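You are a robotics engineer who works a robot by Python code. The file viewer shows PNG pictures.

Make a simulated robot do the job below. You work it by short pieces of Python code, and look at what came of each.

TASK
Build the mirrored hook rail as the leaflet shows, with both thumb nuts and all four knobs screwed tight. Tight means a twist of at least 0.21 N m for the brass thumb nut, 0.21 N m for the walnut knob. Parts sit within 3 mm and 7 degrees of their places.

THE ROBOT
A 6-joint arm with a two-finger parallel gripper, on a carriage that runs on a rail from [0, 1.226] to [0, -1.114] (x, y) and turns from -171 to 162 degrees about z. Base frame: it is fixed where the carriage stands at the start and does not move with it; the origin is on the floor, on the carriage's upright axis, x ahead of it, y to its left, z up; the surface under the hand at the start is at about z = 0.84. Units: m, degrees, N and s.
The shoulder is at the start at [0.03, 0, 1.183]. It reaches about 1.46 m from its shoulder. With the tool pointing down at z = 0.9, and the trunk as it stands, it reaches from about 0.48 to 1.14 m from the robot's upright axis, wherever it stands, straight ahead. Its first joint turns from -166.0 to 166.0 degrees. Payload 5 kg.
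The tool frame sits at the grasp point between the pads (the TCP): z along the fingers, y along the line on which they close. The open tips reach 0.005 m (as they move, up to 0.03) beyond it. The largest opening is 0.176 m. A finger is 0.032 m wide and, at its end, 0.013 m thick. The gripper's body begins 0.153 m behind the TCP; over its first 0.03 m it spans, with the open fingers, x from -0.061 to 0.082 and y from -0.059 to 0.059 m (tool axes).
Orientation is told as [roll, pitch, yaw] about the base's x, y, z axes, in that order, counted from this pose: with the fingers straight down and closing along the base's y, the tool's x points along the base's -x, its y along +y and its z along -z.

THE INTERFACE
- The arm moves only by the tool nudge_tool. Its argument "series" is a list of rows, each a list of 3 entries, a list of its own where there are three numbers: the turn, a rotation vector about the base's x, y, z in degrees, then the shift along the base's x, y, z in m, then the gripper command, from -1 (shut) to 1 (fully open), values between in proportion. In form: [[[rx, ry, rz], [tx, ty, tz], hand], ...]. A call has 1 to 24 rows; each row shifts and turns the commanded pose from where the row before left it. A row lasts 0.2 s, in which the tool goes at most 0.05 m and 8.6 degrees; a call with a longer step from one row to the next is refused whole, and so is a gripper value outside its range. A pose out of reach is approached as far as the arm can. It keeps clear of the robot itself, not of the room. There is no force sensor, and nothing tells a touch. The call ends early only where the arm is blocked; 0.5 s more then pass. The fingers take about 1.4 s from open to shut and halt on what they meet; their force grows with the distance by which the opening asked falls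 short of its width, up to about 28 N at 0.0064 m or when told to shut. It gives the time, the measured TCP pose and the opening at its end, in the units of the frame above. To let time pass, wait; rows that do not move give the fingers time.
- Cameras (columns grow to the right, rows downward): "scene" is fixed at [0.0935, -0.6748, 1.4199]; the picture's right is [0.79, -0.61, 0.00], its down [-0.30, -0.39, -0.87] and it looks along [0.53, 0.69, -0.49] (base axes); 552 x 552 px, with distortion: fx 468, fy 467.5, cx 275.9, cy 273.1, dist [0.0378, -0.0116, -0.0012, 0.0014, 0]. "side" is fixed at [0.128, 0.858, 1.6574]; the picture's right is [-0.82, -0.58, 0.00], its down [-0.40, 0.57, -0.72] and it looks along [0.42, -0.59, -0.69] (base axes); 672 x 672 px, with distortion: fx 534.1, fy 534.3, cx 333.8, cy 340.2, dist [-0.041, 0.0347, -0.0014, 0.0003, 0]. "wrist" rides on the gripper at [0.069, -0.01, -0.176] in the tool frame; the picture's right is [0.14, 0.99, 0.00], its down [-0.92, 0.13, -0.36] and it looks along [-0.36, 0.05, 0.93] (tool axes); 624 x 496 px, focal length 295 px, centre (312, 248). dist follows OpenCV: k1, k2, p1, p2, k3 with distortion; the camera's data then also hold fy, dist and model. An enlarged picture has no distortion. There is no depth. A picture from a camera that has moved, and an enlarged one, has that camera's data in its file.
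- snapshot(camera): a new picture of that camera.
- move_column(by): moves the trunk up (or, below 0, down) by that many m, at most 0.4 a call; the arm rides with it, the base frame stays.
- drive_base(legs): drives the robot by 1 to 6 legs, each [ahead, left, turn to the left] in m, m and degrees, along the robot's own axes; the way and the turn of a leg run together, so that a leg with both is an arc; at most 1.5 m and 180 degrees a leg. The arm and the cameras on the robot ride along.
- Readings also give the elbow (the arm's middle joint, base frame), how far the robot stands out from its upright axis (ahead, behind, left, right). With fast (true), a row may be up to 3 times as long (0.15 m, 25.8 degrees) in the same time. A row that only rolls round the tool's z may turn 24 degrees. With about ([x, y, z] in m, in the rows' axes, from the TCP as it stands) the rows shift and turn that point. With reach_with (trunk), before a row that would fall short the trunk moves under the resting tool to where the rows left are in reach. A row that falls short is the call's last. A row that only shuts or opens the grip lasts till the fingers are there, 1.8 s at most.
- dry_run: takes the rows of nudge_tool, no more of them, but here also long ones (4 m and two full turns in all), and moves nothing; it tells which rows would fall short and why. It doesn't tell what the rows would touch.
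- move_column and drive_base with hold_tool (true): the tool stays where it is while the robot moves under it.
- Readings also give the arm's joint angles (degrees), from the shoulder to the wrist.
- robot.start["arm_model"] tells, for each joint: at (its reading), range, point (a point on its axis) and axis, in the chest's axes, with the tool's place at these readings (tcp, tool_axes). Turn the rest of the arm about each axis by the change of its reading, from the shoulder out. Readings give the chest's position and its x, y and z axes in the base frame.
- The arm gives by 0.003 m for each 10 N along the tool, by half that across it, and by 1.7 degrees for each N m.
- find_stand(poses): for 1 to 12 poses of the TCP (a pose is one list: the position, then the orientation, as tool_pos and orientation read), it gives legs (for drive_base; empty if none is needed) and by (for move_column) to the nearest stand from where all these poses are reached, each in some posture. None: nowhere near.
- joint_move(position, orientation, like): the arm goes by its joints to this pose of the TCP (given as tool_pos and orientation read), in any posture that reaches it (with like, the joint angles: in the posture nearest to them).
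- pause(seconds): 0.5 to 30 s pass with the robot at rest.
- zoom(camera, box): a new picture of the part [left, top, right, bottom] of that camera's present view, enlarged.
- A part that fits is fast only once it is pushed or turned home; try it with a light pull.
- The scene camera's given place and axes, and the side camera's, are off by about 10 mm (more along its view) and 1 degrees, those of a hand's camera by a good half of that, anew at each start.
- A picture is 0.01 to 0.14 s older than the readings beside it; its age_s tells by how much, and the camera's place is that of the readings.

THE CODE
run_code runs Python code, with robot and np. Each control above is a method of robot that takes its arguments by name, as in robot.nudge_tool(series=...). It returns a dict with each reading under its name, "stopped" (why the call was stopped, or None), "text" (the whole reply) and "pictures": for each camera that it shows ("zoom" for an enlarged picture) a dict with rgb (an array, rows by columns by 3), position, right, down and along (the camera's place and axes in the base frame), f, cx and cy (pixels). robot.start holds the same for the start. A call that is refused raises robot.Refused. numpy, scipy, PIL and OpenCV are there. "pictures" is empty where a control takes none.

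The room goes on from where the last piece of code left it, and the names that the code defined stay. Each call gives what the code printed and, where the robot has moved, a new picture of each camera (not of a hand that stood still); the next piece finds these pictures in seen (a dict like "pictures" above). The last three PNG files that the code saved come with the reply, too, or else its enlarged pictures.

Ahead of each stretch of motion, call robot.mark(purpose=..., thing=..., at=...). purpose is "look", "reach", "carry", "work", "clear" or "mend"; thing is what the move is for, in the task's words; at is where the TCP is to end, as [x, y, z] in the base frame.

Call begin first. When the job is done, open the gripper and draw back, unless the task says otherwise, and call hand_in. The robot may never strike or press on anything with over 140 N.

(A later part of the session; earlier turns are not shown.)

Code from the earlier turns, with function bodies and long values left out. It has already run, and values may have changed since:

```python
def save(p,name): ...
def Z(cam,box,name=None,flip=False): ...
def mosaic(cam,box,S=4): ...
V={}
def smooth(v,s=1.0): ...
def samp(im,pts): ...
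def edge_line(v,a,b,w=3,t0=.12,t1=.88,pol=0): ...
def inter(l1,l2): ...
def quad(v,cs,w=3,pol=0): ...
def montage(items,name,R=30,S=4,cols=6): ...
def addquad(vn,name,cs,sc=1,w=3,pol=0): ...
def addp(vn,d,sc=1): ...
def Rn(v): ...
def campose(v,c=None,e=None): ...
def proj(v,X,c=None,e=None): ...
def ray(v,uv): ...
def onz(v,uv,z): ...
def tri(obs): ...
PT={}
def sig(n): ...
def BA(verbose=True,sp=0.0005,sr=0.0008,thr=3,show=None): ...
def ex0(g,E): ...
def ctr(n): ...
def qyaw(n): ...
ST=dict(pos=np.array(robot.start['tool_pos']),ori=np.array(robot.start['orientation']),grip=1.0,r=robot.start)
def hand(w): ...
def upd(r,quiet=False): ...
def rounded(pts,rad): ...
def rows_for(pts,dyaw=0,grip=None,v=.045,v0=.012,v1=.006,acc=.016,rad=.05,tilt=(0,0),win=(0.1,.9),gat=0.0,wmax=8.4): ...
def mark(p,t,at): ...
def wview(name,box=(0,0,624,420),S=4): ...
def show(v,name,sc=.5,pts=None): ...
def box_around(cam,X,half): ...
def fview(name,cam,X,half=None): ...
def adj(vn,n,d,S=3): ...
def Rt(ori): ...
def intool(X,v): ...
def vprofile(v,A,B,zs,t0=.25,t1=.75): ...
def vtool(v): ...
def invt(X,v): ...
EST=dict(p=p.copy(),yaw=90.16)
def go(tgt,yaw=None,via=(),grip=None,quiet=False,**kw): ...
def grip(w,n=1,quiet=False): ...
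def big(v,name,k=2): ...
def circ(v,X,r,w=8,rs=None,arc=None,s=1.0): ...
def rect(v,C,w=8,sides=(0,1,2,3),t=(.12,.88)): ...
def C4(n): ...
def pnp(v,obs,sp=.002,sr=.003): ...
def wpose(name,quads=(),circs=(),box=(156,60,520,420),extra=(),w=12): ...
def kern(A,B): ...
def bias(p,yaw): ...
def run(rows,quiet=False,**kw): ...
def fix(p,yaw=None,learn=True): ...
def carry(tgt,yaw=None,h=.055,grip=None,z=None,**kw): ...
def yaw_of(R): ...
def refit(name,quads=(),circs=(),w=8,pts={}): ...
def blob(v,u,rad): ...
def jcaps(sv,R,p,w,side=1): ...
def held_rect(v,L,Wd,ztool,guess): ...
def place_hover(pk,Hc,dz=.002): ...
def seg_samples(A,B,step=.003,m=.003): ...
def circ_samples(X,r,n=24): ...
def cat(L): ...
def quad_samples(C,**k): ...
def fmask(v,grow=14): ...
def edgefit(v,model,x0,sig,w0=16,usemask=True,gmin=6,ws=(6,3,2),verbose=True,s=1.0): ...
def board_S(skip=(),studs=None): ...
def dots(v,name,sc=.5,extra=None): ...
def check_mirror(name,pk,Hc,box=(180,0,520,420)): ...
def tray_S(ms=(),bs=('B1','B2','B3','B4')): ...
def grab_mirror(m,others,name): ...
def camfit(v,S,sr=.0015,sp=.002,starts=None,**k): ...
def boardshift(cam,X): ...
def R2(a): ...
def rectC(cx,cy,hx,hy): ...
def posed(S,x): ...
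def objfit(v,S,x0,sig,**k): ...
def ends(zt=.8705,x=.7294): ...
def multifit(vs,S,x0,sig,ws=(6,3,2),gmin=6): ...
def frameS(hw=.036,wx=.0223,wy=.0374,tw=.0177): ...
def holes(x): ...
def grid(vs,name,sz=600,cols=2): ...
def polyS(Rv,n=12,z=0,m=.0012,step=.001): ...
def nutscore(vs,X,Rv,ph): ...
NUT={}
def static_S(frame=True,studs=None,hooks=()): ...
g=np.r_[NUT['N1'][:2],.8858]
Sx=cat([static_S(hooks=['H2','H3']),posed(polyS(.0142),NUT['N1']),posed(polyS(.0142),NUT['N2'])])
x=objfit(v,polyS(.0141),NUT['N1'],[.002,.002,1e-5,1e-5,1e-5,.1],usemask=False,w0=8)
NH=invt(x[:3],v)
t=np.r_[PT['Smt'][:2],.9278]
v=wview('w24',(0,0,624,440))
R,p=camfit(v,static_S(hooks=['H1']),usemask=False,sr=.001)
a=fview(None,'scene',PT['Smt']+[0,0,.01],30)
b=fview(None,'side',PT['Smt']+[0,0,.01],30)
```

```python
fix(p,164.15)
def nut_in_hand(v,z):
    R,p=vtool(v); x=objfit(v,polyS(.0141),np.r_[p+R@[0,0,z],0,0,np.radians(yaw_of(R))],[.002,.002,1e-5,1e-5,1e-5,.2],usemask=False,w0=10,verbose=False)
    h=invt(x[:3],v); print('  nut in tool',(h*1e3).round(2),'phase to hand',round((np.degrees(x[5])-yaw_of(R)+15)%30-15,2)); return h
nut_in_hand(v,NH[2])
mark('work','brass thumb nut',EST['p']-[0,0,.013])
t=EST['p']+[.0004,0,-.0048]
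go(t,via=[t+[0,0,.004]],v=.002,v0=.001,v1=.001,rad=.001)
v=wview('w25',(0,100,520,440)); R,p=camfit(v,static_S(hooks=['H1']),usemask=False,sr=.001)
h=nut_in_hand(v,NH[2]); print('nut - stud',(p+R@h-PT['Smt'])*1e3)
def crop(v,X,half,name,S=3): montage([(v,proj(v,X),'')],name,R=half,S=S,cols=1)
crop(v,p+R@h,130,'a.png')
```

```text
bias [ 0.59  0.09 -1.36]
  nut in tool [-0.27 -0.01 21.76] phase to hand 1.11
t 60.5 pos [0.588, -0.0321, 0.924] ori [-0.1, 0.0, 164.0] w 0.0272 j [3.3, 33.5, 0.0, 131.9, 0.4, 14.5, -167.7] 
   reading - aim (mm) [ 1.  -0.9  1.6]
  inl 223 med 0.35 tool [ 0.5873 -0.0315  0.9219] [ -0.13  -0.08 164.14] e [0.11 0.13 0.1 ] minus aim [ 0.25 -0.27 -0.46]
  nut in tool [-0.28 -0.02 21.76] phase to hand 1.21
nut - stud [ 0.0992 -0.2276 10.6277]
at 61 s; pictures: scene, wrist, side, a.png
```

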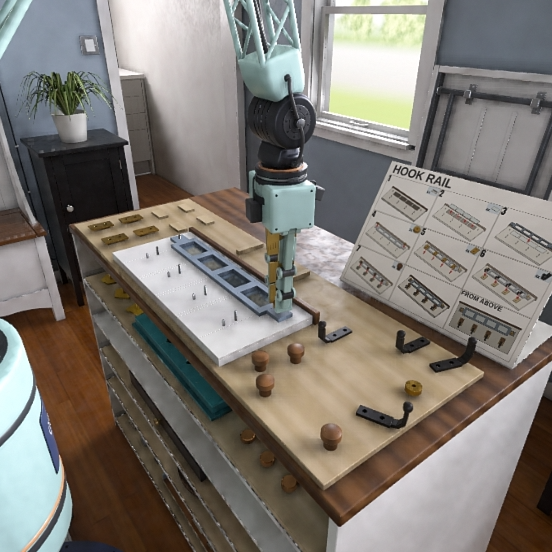

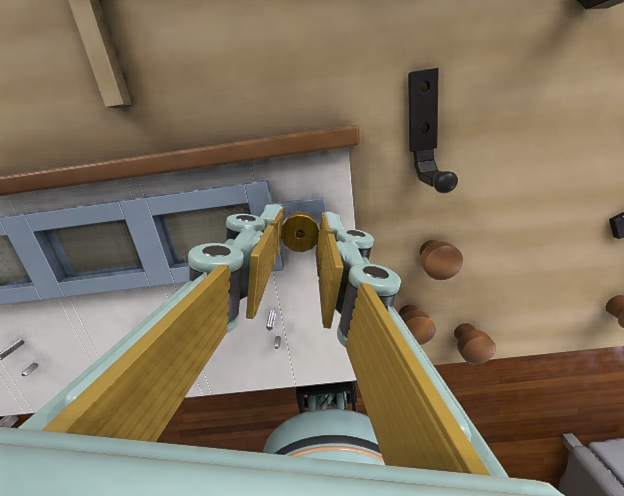

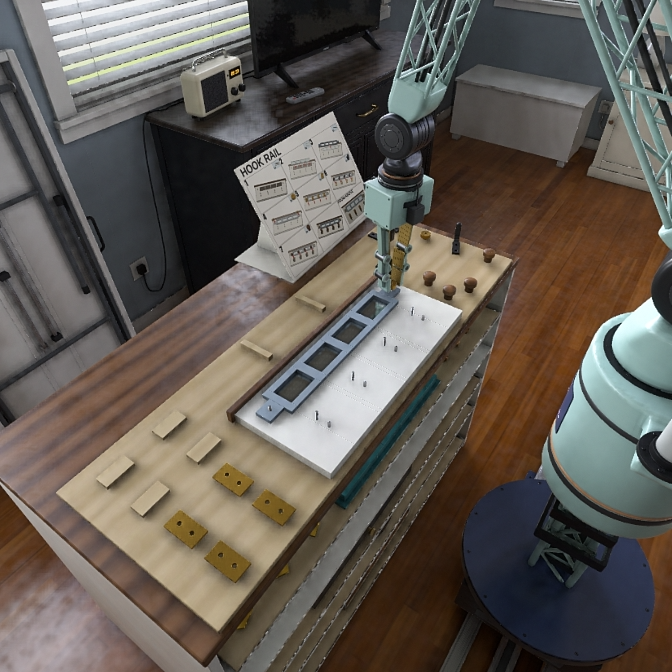

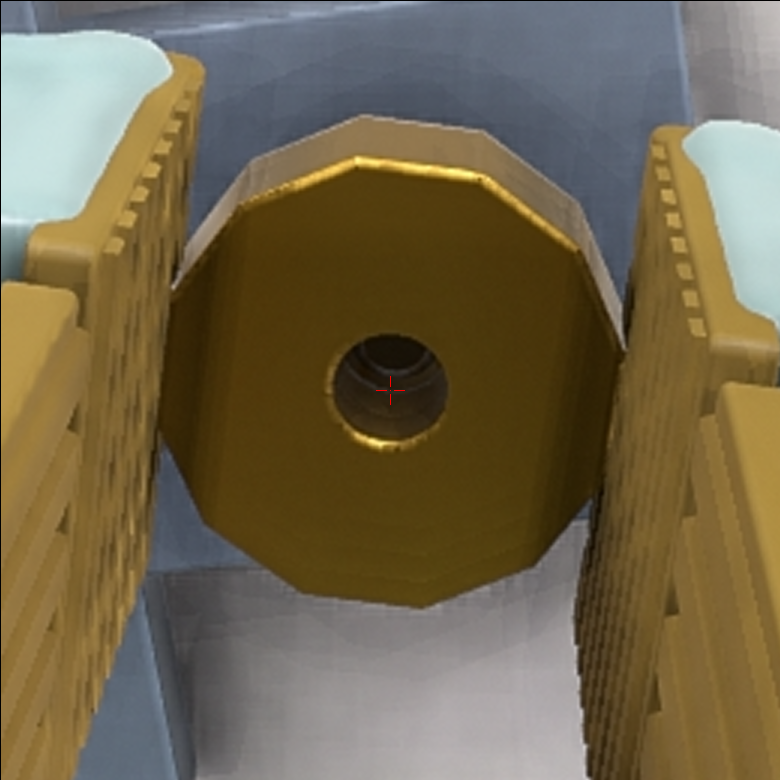

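```python
fix(p,164.14)
go(EST['p']+[0,.0001,-.003],v=.0015,v0=.001,v1=.001)
v=wview('w26',(0,100,520,440)); R,p=camfit(v,static_S(hooks=['H1']),usemask=False,sr=.001)
h=nut_in_hand(v,NH[2]); print('nut - stud',(p+R@h-PT['Smt'])*1e3)
crop(v,p+R@h,130,'a.png')
```

```text
bias [ 0.84 -0.18 -1.81]
t 61.3 pos [0.5878, -0.0322, 0.9221] ori [-0.4, 0.5, 164.2] w 0.0259 j [3.4, 33.6, 0.0, 132.3, 1.4, 13.6, -168.8] 
   reading - aim (mm) [ 0.5 -0.8  3.2]
  inl 216 med 0.40 tool [ 0.5873 -0.0315  0.9194] [ -0.38   0.19 164.15] e [ 0.06  0.25 -0.01] minus aim [-0.01 -0.18  0.41]
  nut in tool [-0.6  -0.1  21.76] phase to hand -7.45
nut - stud [-0.0748 -0.0768  8.043 ]
at 61 s; pictures: scene, wrist, side, a.png
```

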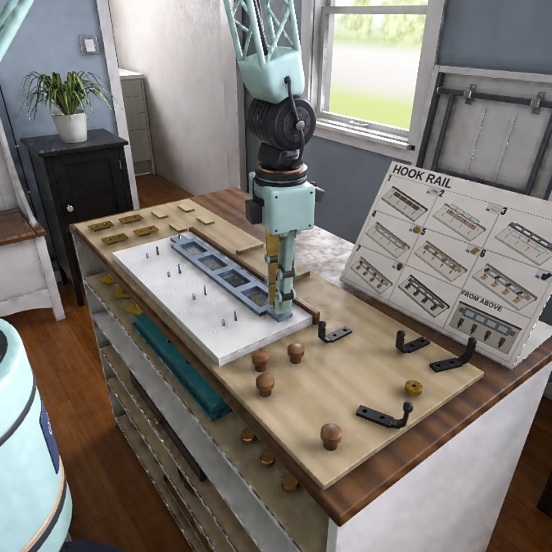

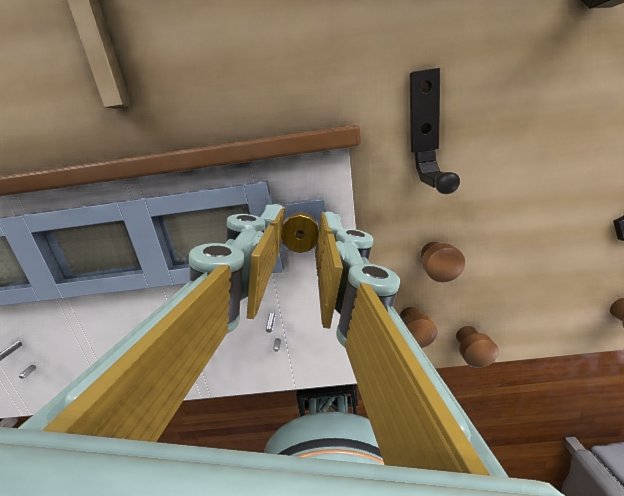

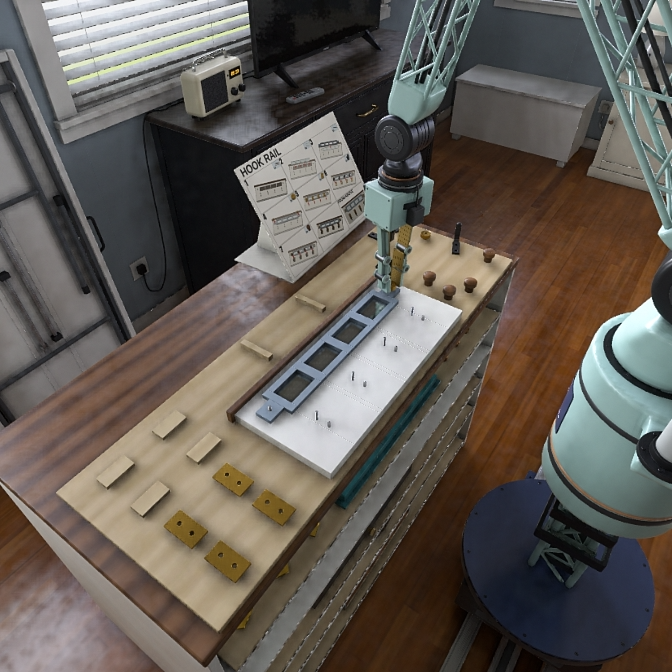

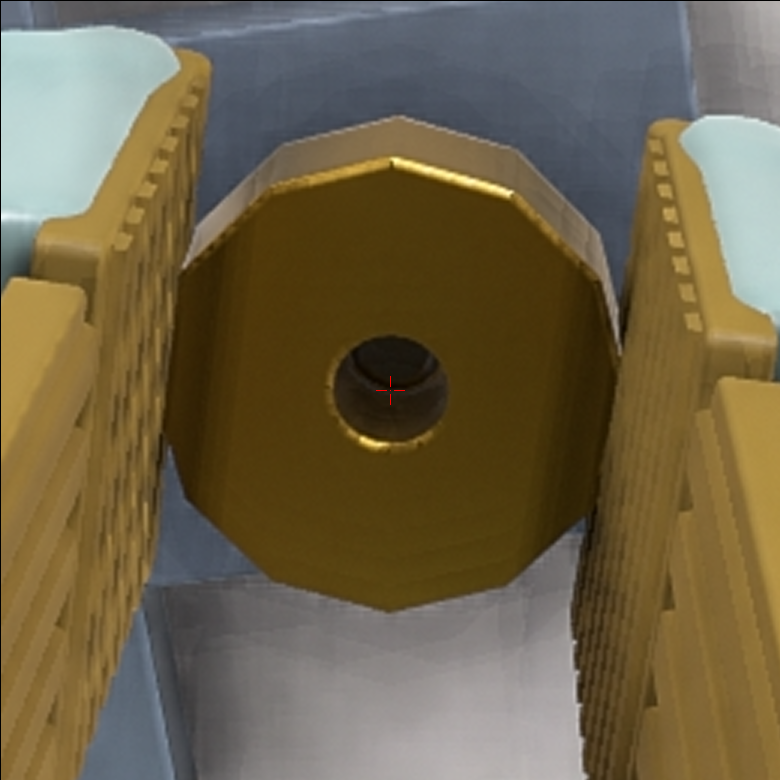

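```python
def roll(deg,dz=0,g=None,step=23.5,dxy=(0,0),quiet=False,ease=True):
    n=int(np.ceil(abs(deg)/step))+(1 if ease and abs(deg)>step else 0); w=np.ones(n)
    if ease and n>2: w[0]=w[-1]=.5
    w/=w.sum(); gg=ST['grip'] if g is None else g
    rows=[[[0,0,float(deg*a)],[float(dxy[0]*a),float(dxy[1]*a),float(dz*a)],gg] for a in w]
    r=run(rows,quiet); EST['yaw']+=deg; EST['p']=EST['p']+[dxy[0],dxy[1],dz]; return r
def nut_z(stud,z0,ph=0,show=None):
    """nut top height and phase from the fixed cameras"""
    X=np.r_[PT[stud][:2],z0]; vs=[fview(None,c,X) for c in('scene','side')]
    best=[]
    for z in np.arange(z0-.004,z0+.004,.0002):
        s=[max(nutscore([v],np.r_[X[:2],z],.0141,a)+nutscore([v],np.r_[X[:2],z-.010],.0141,a) for a in range(-15,15,5)) for v in vs]; best.append((z,*s))
    best=np.array(best); zb=best[(best[:,1]+best[:,2]).argmax(),0]
    print('  nut top z: scene %.4f side %.4f both %.4f'%(best[best[:,1].argmax(),0],best[best[:,2].argmax(),0],zb))
    if show:
        it=[]
        for v in vs:
            w=dict(v); w['rgb']=v['rgb'].copy()
            for dz in(0,-.010):
                for q in proj(v,circ_samples(np.r_[X[:2],zb+dz],.014,36)[0]): w['rgb'][int(round(q[1])),int(round(q[0]))]=(255,0,0) if dz==0 else (0,255,255)
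            it.append((w,proj(v,X),''))
        montage(it,show,R=90,S=3,cols=2)
    return zb
nut_z('Smt',.898)
r=roll(-164,dz=-.0012)
v=wview('w27',(0,0,624,440)); R,p=camfit(v,static_S(hooks=['H1']),usemask=False,sr=.001)
h=nut_in_hand(v,NH[2]-.0007); print('nut - stud',(p+R@h-PT['Smt'])*1e3)
crop(v,p+R@h,130,'a.png'); nut_z('Smt',.897,show='b.png')
```

```text
nut top z: scene 0.8978 side 0.8978 both 0.8978
t 63.8 pos [0.587, -0.0322, 0.9198] ori [0.0, 0.3, -0.1] w 0.0259 j [3.2, 33.8, 0.0, 131.8, 0.1, 14.6, -3.4] 
  inl 214 med 0.28 tool [ 0.5863 -0.0311  0.9189] [-0.07  0.31  0.13] e [-0.13  0.    0.01] minus aim [-0.94  0.29  1.18]
  nut in tool [-0.4  -0.09 21.06] phase to hand -7.29
nut - stud [-0.2696 -0.1027  8.3053]
  nut top z: scene 0.8976 side 0.8976 both 0.8976
at 64 s; pictures: scene, wrist, side, a.png, b.png
```

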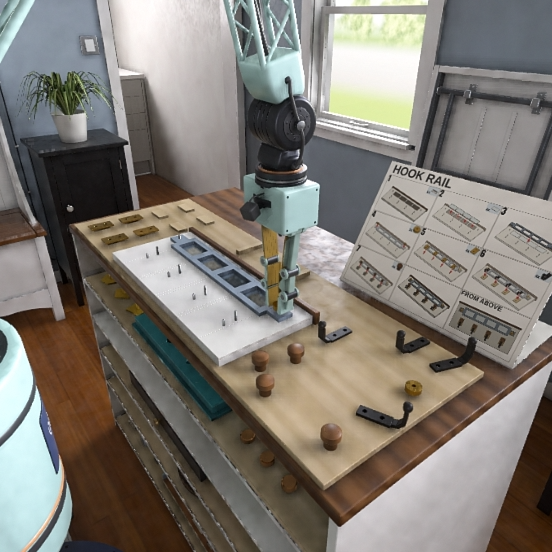

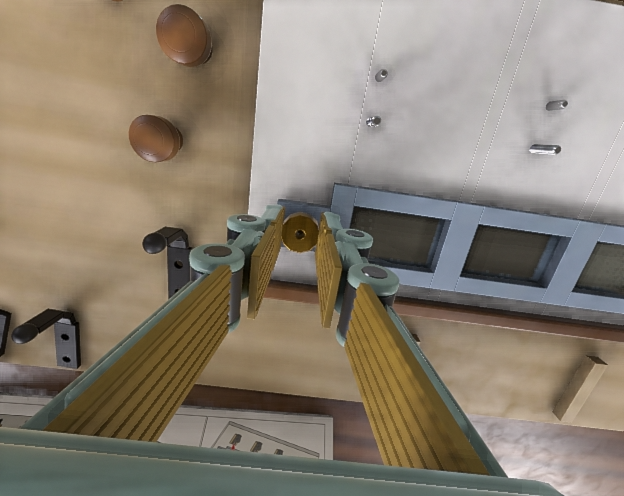

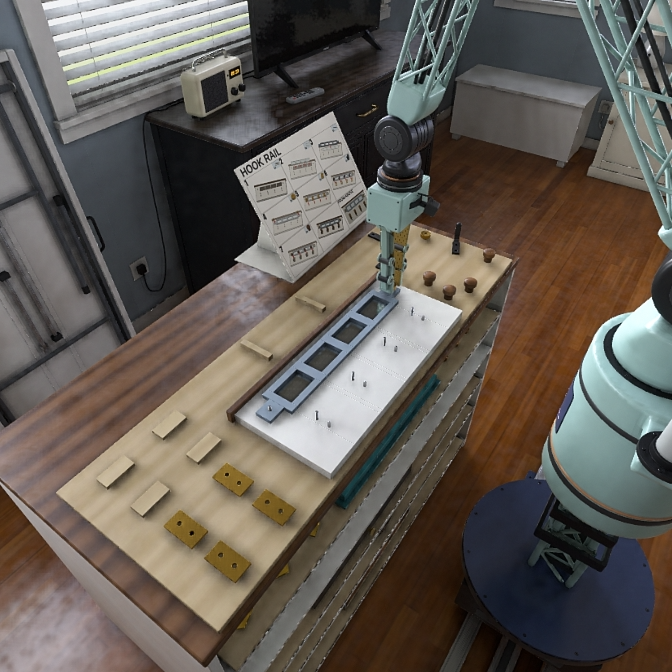

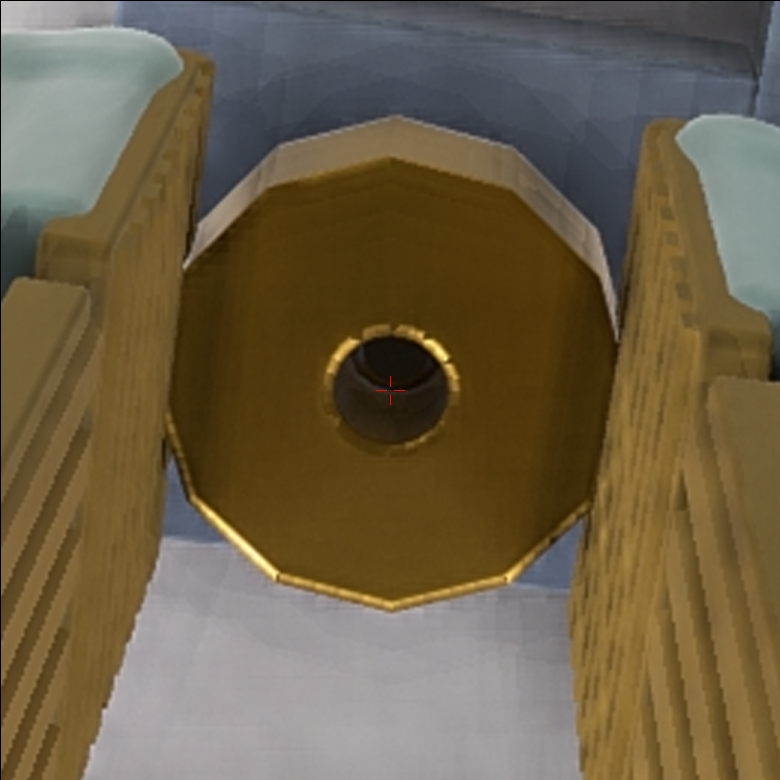

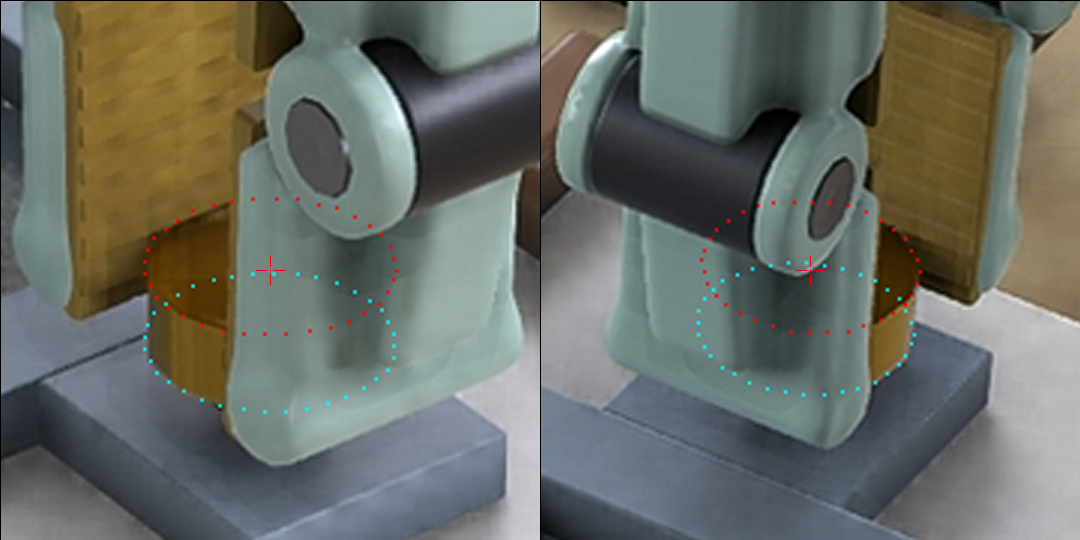

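```python
r=roll(-166,dz=0)
v=wview('w28',(0,0,624,440)); R,p=camfit(v,static_S(hooks=['H1']),usemask=False,sr=.001)
h=nut_in_hand(v,NH[2]-.0005); print('nut - stud',(p+R@h-PT['Smt'])*1e3)
nut_z('Smt',.897,show='b.png')
```

```text
t 66.2 pos [0.5866, -0.0321, 0.9196] ori [0.0, 0.0, -165.7] w 0.0259 j [3.2, 33.8, 0.0, 131.9, -0.4, 14.2, 162.9] 
  inl 213 med 0.41 tool [ 0.5872 -0.0312  0.9185] [   0.05   -0.11 -165.67] e [ 0.01  0.1  -0.07] minus aim [-0.09  0.21  0.76]
  nut in tool [-0.25 -0.06 21.26] phase to hand -6.94
nut - stud [ 0.0053 -0.0995  7.6895]
  nut top z: scene 0.8970 side 0.8968 both 0.8970
at 66 s; pictures: scene, wrist, side, b.png
```

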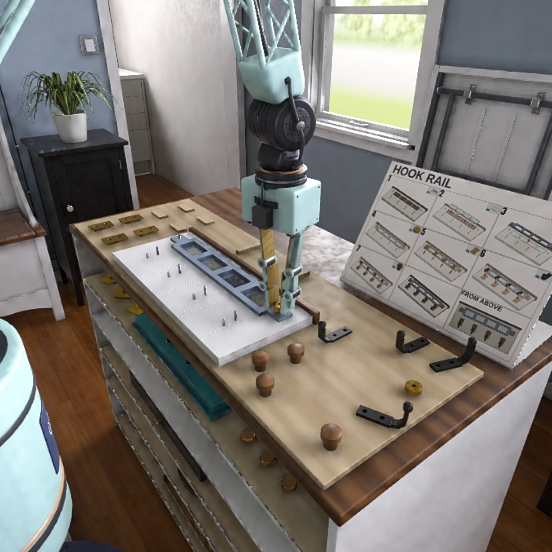

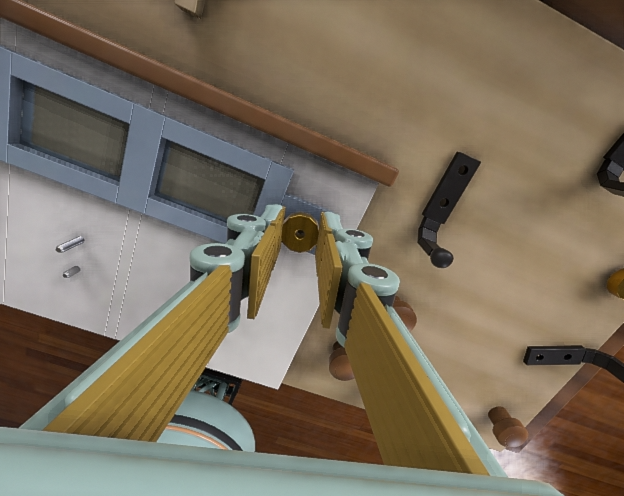

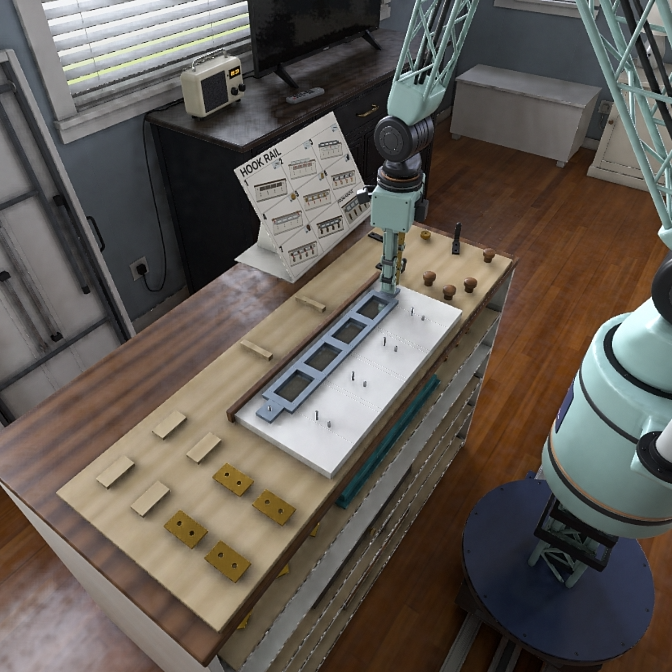

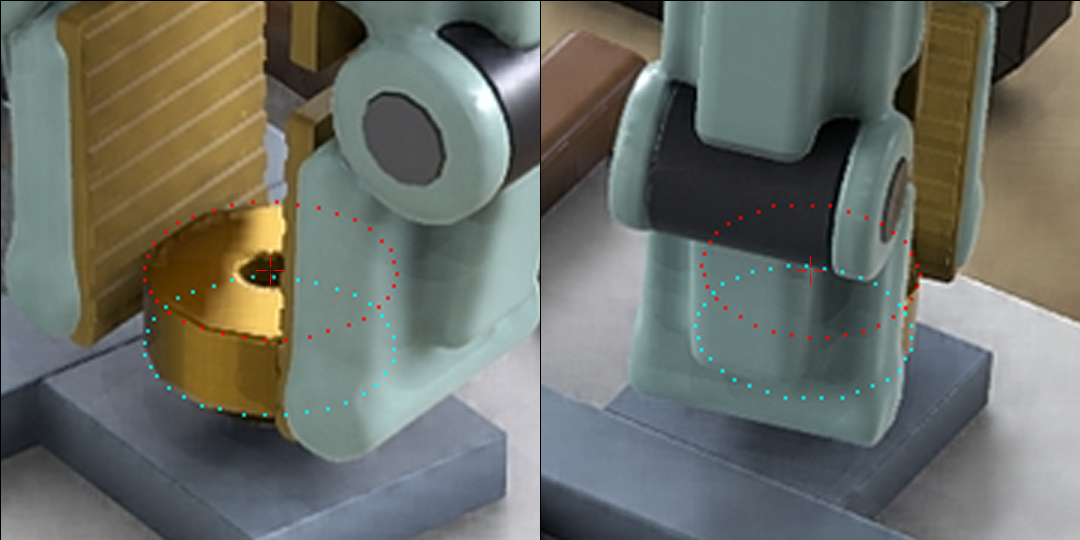

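```python
def rollrows(deg,dz,g,step=23.8):
    n=int(np.ceil(abs(deg)/step))+1; w=np.ones(n); w[0]=w[-1]=.5; w/=w.sum()
    return [[[0,0,float(deg*a)],[0,0,float(dz*a)],g] for a in w]
Z0=[[0,0,0],[0,0,0]]
def stroke(back,fwd,dz,wopen,wshut,dzb=0,quiet=True):
    run([Z0+[hand(wopen)]]+rollrows(back,dzb,hand(wopen))+[Z0+[hand(wshut)]],quiet)
    r0=ST['r']
    r=run(rollrows(-fwd,dz,hand(wshut)),quiet); EST['yaw']+=back-fwd; EST['p']=EST['p']+[0,0,dz+dzb]
    print('t',r['time_s'],'w',r0['grip_width'],r['grip_width'],'z',r0['tool_pos'][2],r['tool_pos'][2],'yaw',r0['orientation'][2],r['orientation'][2],'aim %.1f'%EST['yaw'],'j7',r['joint angles'][-1],r['stopped'])
    return r
def nut_state(stud,zh,show='b.png',hooks=('H1',),z0=None):
    v=wview('wn',(0,60,624,440)); R,p=camfit(v,static_S(hooks=hooks),usemask=False,sr=.001)
    h=nut_in_hand(v,zh); print('  nut - stud',((p+R@h-PT[stud])*1e3).round(2))
    return v,R,p,nut_z(stud,z0 or (p+R@h)[2],show=show)
stroke(323,325,-.0009,.036,.018,dzb=.0003)
_=nut_state('Smt',.021)
```

```text
t 76.2 w 0.0271 0.026 z 0.9182 0.918 yaw 157.2 -168.3 aim -167.9 j7 163.9 None
  inl 209 med 0.45 tool [ 0.5869 -0.0316  0.9169] [  -0.47   -0.05 -168.22] e [ 0.27  0.01 -0.01] minus aim [-0.33 -0.24 -0.24]
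  nut in tool [-0.16 -0.14 21.  ] phase to hand 7.94
  nut - stud [-0.18 -0.25  6.35]
  nut top z: scene 0.8959 side 0.8949 both 0.8959
at 76 s; pictures: scene, wrist, side, b.png
```

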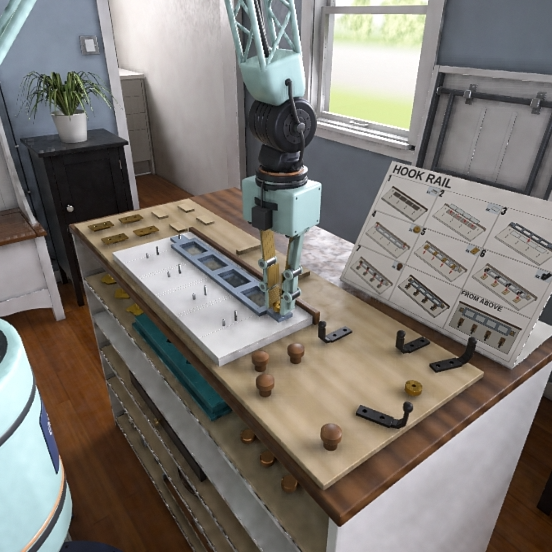

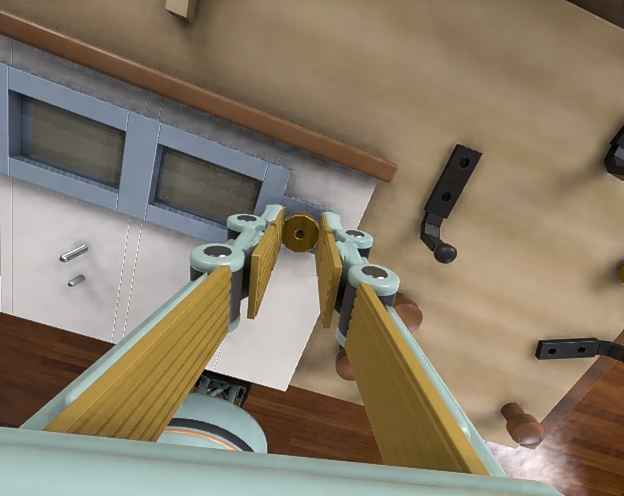

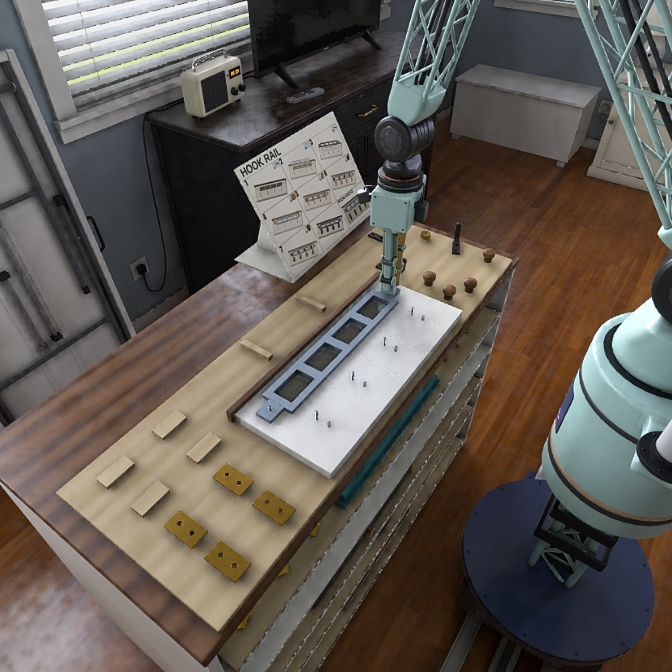

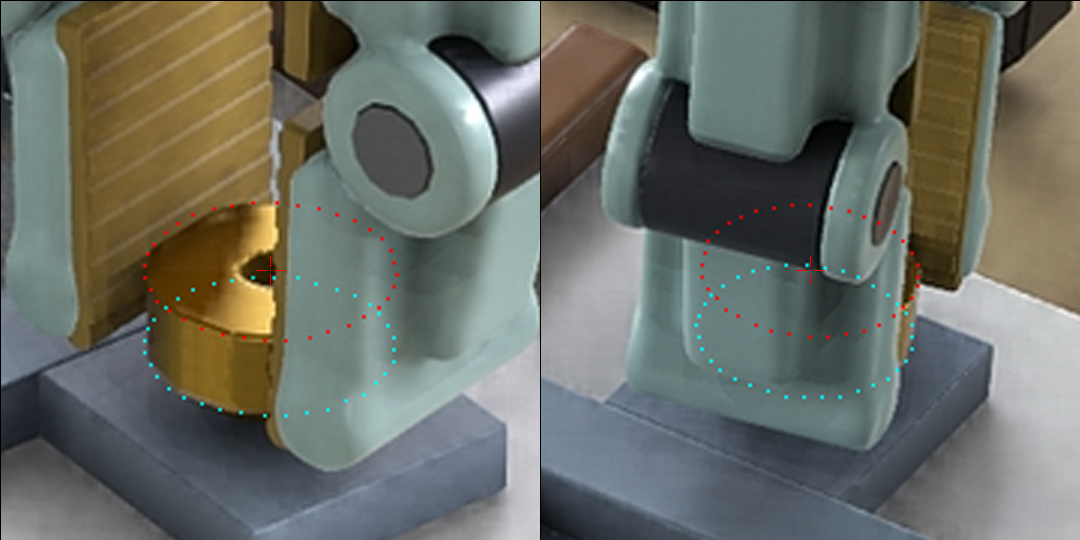

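```python
for i in range(2):
    stroke(330,330,-.0009,.036,.018)
    v,R,p,z=nut_state('Smt',.021,show='b.png')
    if z<.8936: break
```

```text
t 85.8 w 0.0274 0.0274 z 0.9181 0.9171 yaw 162.0 -168.1 aim -167.9 j7 164.4 None
  inl 209 med 0.42 tool [ 0.5868 -0.0314  0.916 ] [  -0.26   -0.11 -168.15] e [ 0.26  0.01 -0.07] minus aim [-0.45 -0.08 -0.22]
  nut in tool [-0.03 -0.08 21.  ] phase to hand 6.21
  nut - stud [-0.17 -0.19  5.47]
  nut top z: scene 0.8950 side 0.8952 both 0.8950
t 95.3 w 0.0274 0.0272 z 0.9169 0.9157 yaw 162.3 -168.1 aim -167.9 j7 164.8 None
  inl 212 med 0.43 tool [ 0.5868 -0.0313  0.9149] [  -0.16   -0.24 -167.94] e [ 0.18  0.02 -0.05] minus aim [-0.42  0.02 -0.47]
  nut in tool [-0.11 -0.06 21.  ] phase to hand 2.68
  nut - stud [-0.26 -0.18  4.32]
  nut top z: scene 0.8941 side 0.8923 both 0.8941
at 95 s; pictures: scene, wrist, side, b.png
```

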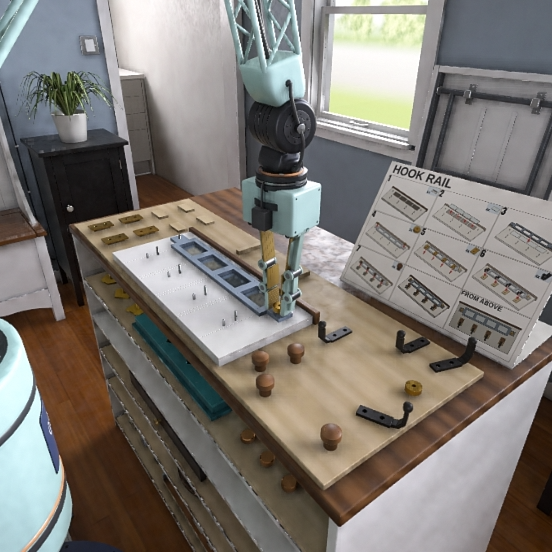

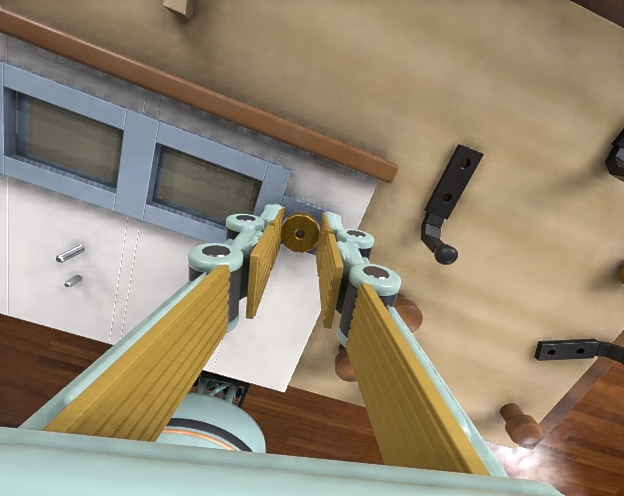

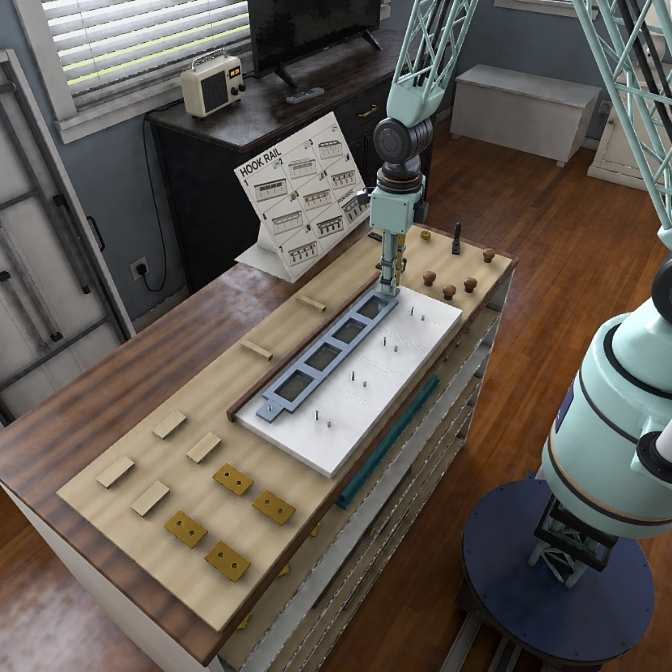

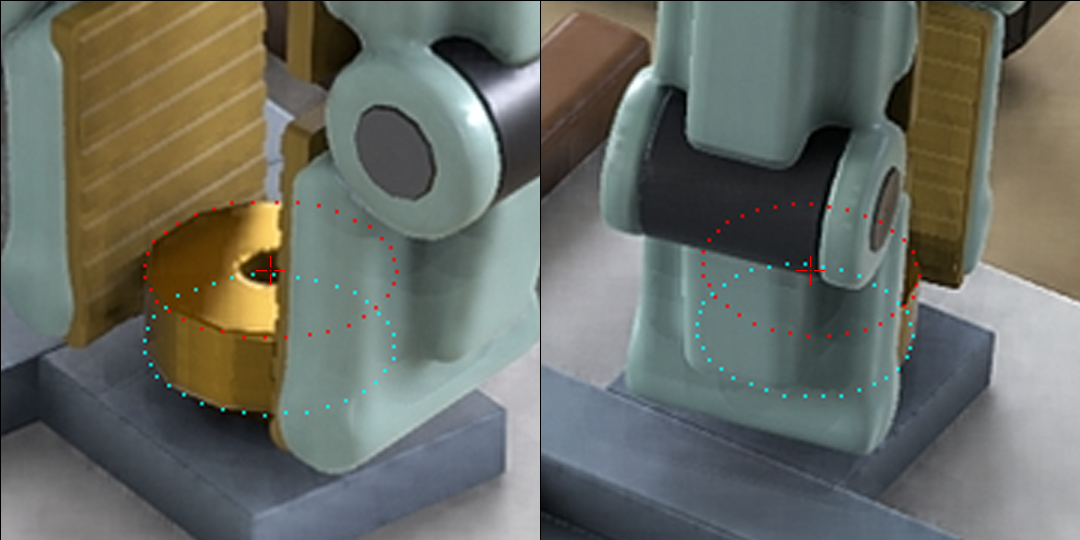

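```python
def hand_view(name=None):
    p=robot.zoom(camera='wrist',box=[248,192,352,275])['pictures']['zoom']; v=dict(p); v['cam']='wrist'
    if name: V[name]=v
    return v
def phase(v,z=.021):
    R,p=vtool(v); y=yaw_of(R)
    best=max((nutscore([v],p+R@[dx,0,z],.0141,y+a),a,dx) for a in np.arange(-15,15,1.) for dx in(-.0006,-.0003,0,.0003))
    x=objfit(v,polyS(.0141),np.r_[p+R@[best[2],0,z],0,0,np.radians(y+best[1])],[.002,.002,1e-5,1e-5,1e-5,.2],usemask=False,w0=5,verbose=False)
    return round((np.degrees(x[5])-y+15)%30-15,1)
def regrip(back,wopen,wshut,dzb=0):
    r=run([Z0+[hand(wopen)]]+rollrows(back,dzb,hand(wopen))+[Z0+[hand(wshut)]],True); EST['yaw']+=back; EST['p']=EST['p']+[0,0,dzb]; return r
def turn(deg,dz):
    r=run(rollrows(-deg,dz,ST['grip']),True); EST['yaw']-=deg; EST['p']=EST['p']+[0,0,dz]; return r
r=regrip(330,.036,.018); ph0=phase(hand_view()); print(r['grip_width'],ph0)
for i in range(3):
    r=turn(110,-.0003); ph=phase(hand_view()); print(r['time_s'],r['grip_width'],r['orientation'],round(EST['yaw'],1),ph,r['stopped'])
    if abs(ph-ph0)>3: break
v,R,p,z=nut_state('Smt',.021,show='b.png')
```

```text
0.026 7.7
103.0 0.026 [0.1, -0.1, 51.9] 52.1 8.1 None
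104.7 0.0278 [-0.2, -0.1, -57.5] -57.9 7.0 None
106.5 0.0275 [-0.3, -0.5, -168.1] -167.9 -2.9 None
  inl 216 med 0.38 tool [ 0.5868 -0.0314  0.9133] [  -0.35   -0.55 -167.95] e [0.15 0.22 0.02] minus aim [-0.44  0.   -1.1 ]
  nut in tool [-0.46 -0.12 21.01] phase to hand -2.6
  nut - stud [-0.76 -0.17  2.79]
  nut top z: scene 0.8941 side 0.8907 both 0.8941
at 106 s; pictures: scene, wrist, side, b.png
```

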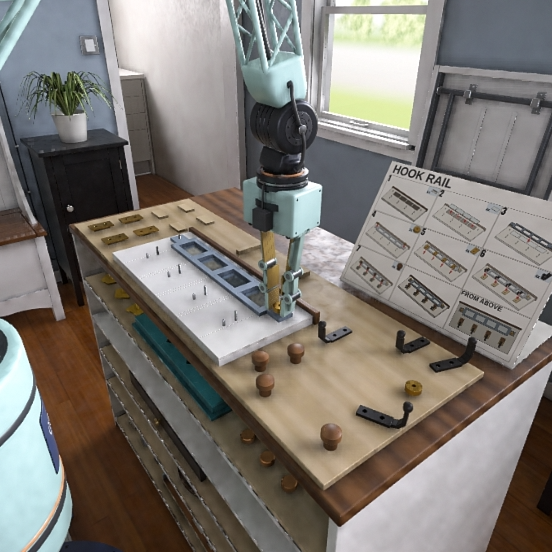

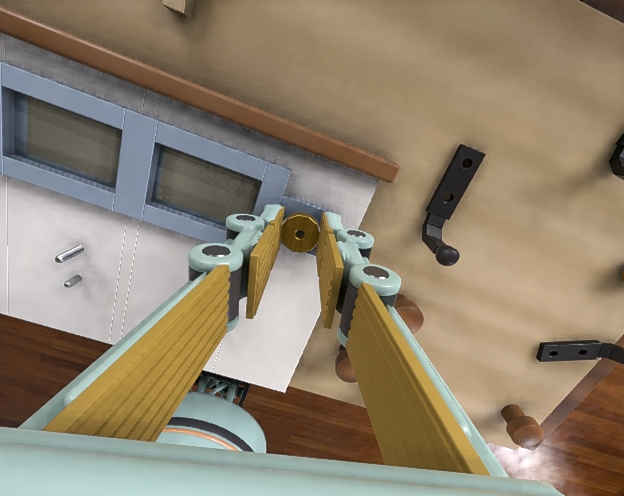

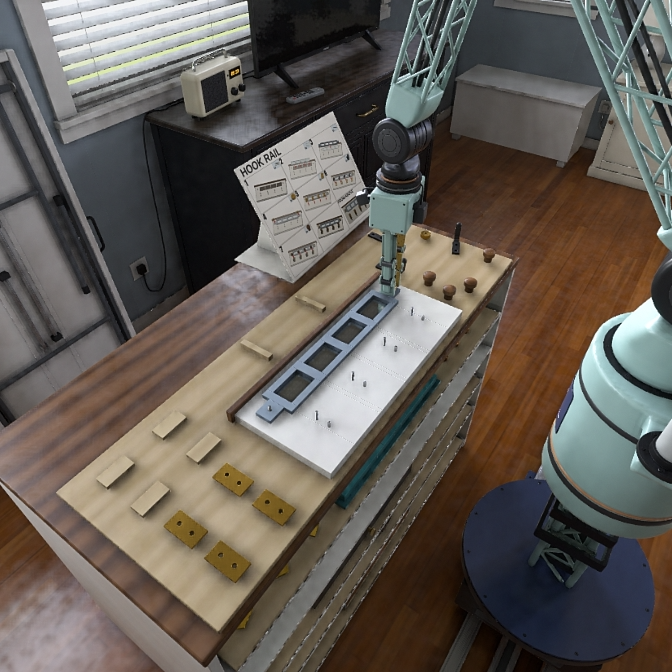

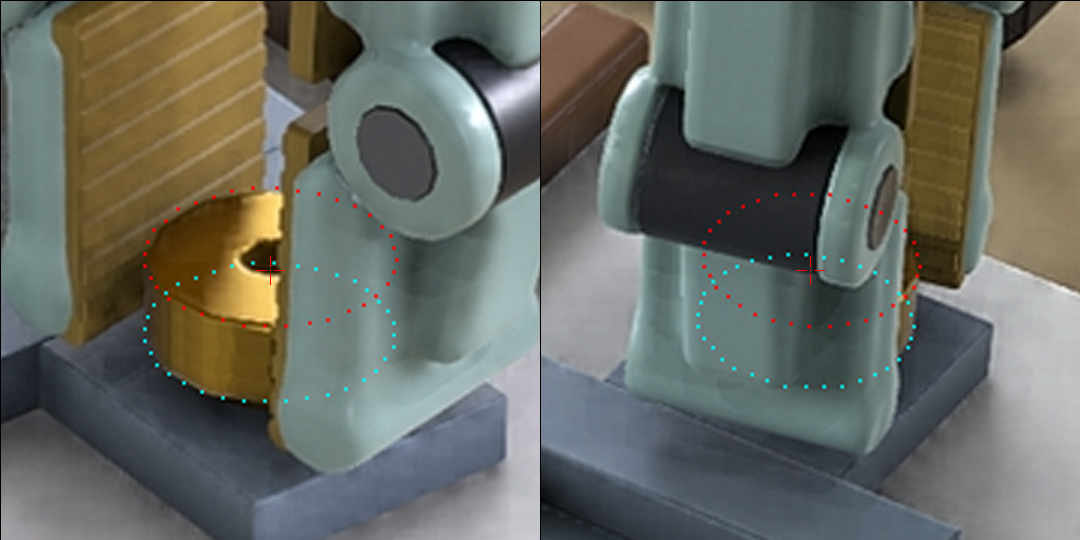

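```python
y0=yaw_of(R)
r=run([[[0,0,-3],[0,0,0],ST['grip']]]*2); EST['yaw']-=6
v=wview('wn',(0,60,624,440)); R,p=camfit(v,static_S(hooks=['H1']),usemask=False,sr=.001)
print('yaw',yaw_of(R),'aim',EST['yaw'],'phase',phase(v,.0195))
```

```text
t 107.2 pos [0.588, -0.0312, 0.9143] ori [0.2, 0.1, -174.0] w 0.0263 j [3.1, 34.3, 0.0, 132.2, -0.9, 13.3, 171.8] 
  inl 228 med 0.37 tool [ 0.5869 -0.0311  0.9134] [   0.12    0.18 -173.92] e [ 0.22  0.   -0.07] minus aim [-0.35  0.26 -1.03]
yaw -173.9183177193512 aim -173.86 phase 2.8
at 107 s; pictures: scene, wrist, side, 774_zoom.png, 775_zoom.png, 776_zoom.png
```

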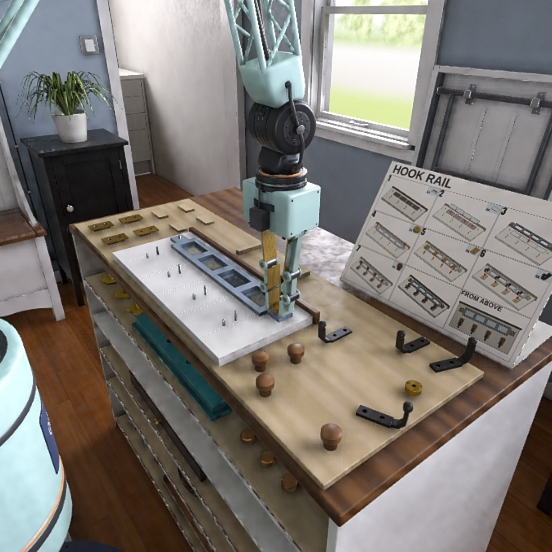

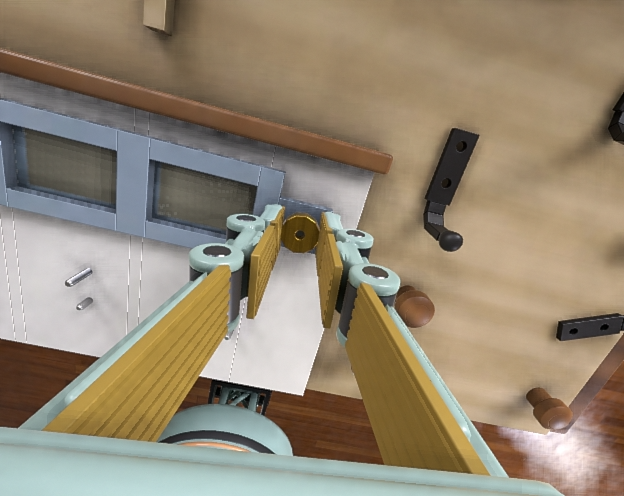

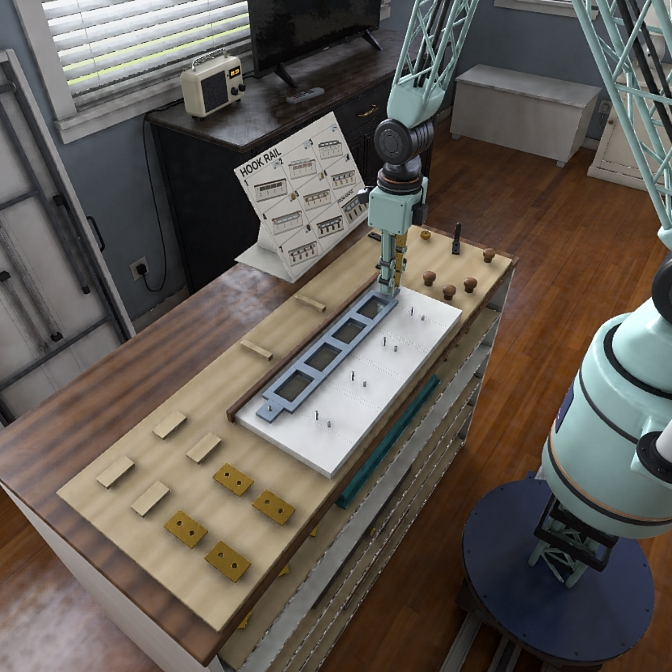

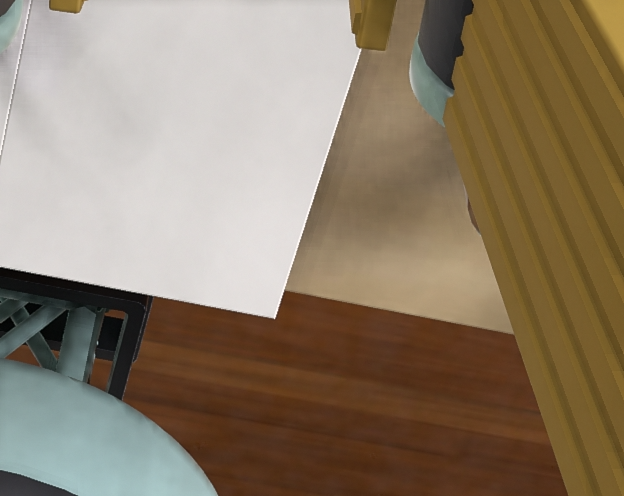

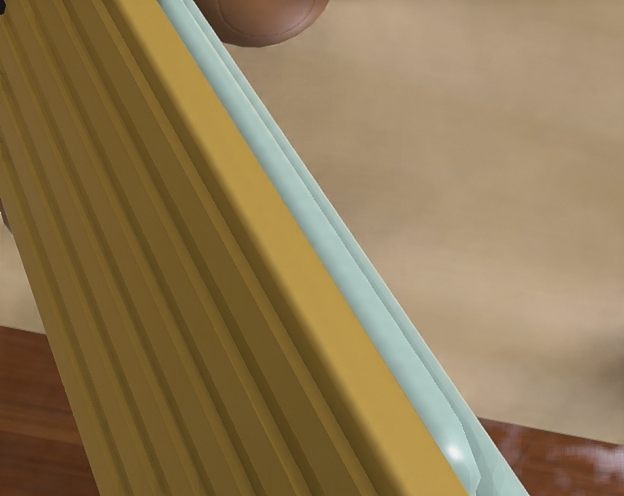

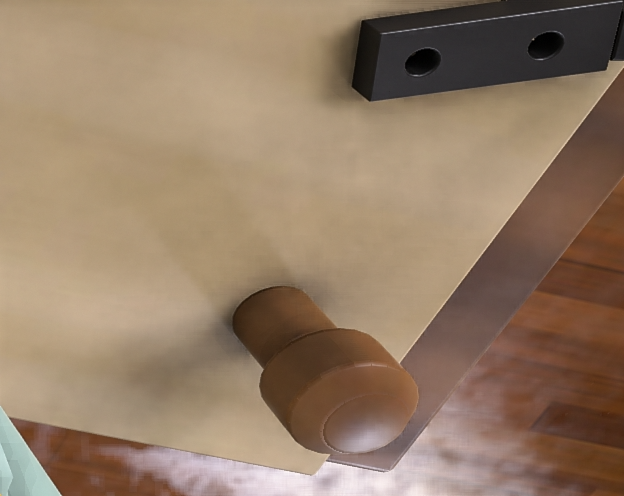

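```python
EST['yaw']=-173.92; fix(p)
mark('clear','brass thumb nut',EST['p']+[0,0,.04])
grip(.042)
g=np.r_[NUT['N2'][:2],.8866]
mark('reach','brass thumb nut',g)
try:
    carry(g,yaw=4.4,z=.955,v1=.002,win=(.15,.82),wmax=22)
except robot.Refused as e:
    print(e); carry(g,yaw=4.4,z=.955,v1=.002,win=(.1,.9))
v=wview('w30',(0,0,624,440)); Sx=cat([static_S(hooks=['H1','H2','H3','H4']),posed(polyS(.0142),NUT['N2'])])
R,p=camfit(v,Sx,usemask=False,sr=.001); dots(v,'a.png')
print('nut in tool',invt(NUT['N2'][:3],v)*1e3)
a=fview(None,'scene',g); b=fview(None,'scene',PT['Smt'],25); grid([a,b],'b.png'); nut_z('Smt',.894)
```

```text
bias [ 0.49  0.08 -2.84]
t 107.9 pos [0.5881, -0.0313, 0.9143] ori [-0.1, -0.1, -173.9] w 0.0416 j [3.2, 34.4, 0.0, 131.9, 0.2, 13.9, 170.6] 
row 5 steps farther than a row can; nothing moved
t 113.2 pos [0.6319, -0.2521, 0.9568] ori [0.2, 0.1, -42.6] w 0.0416 j [22.9, 34.7, 0.0, 119.2, 0.5, 26.3, 19.3] 
t 116.3 pos [0.6457, -0.3228, 0.8858] ori [0.0, -0.1, 4.3] w 0.0416 j [27.7, 42.2, 0.0, 114.9, 0.1, 22.8, -32.0] 
   reading - aim (mm) [ 1.2 -0.2  1.7]
  inl 124 med 0.57 tool [ 0.645  -0.3231  0.884 ] [-0.04 -0.1   4.33] e [-0.01  0.01  0.01] minus aim [ 1.54 -1.07 -2.62]
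nut in tool [ 1.4842  1.1981 19.1806]
  nut top z: scene 0.8940 side 0.8938 both 0.8940
at 116 s; pictures: scene, wrist, side, a.png, b.png
```

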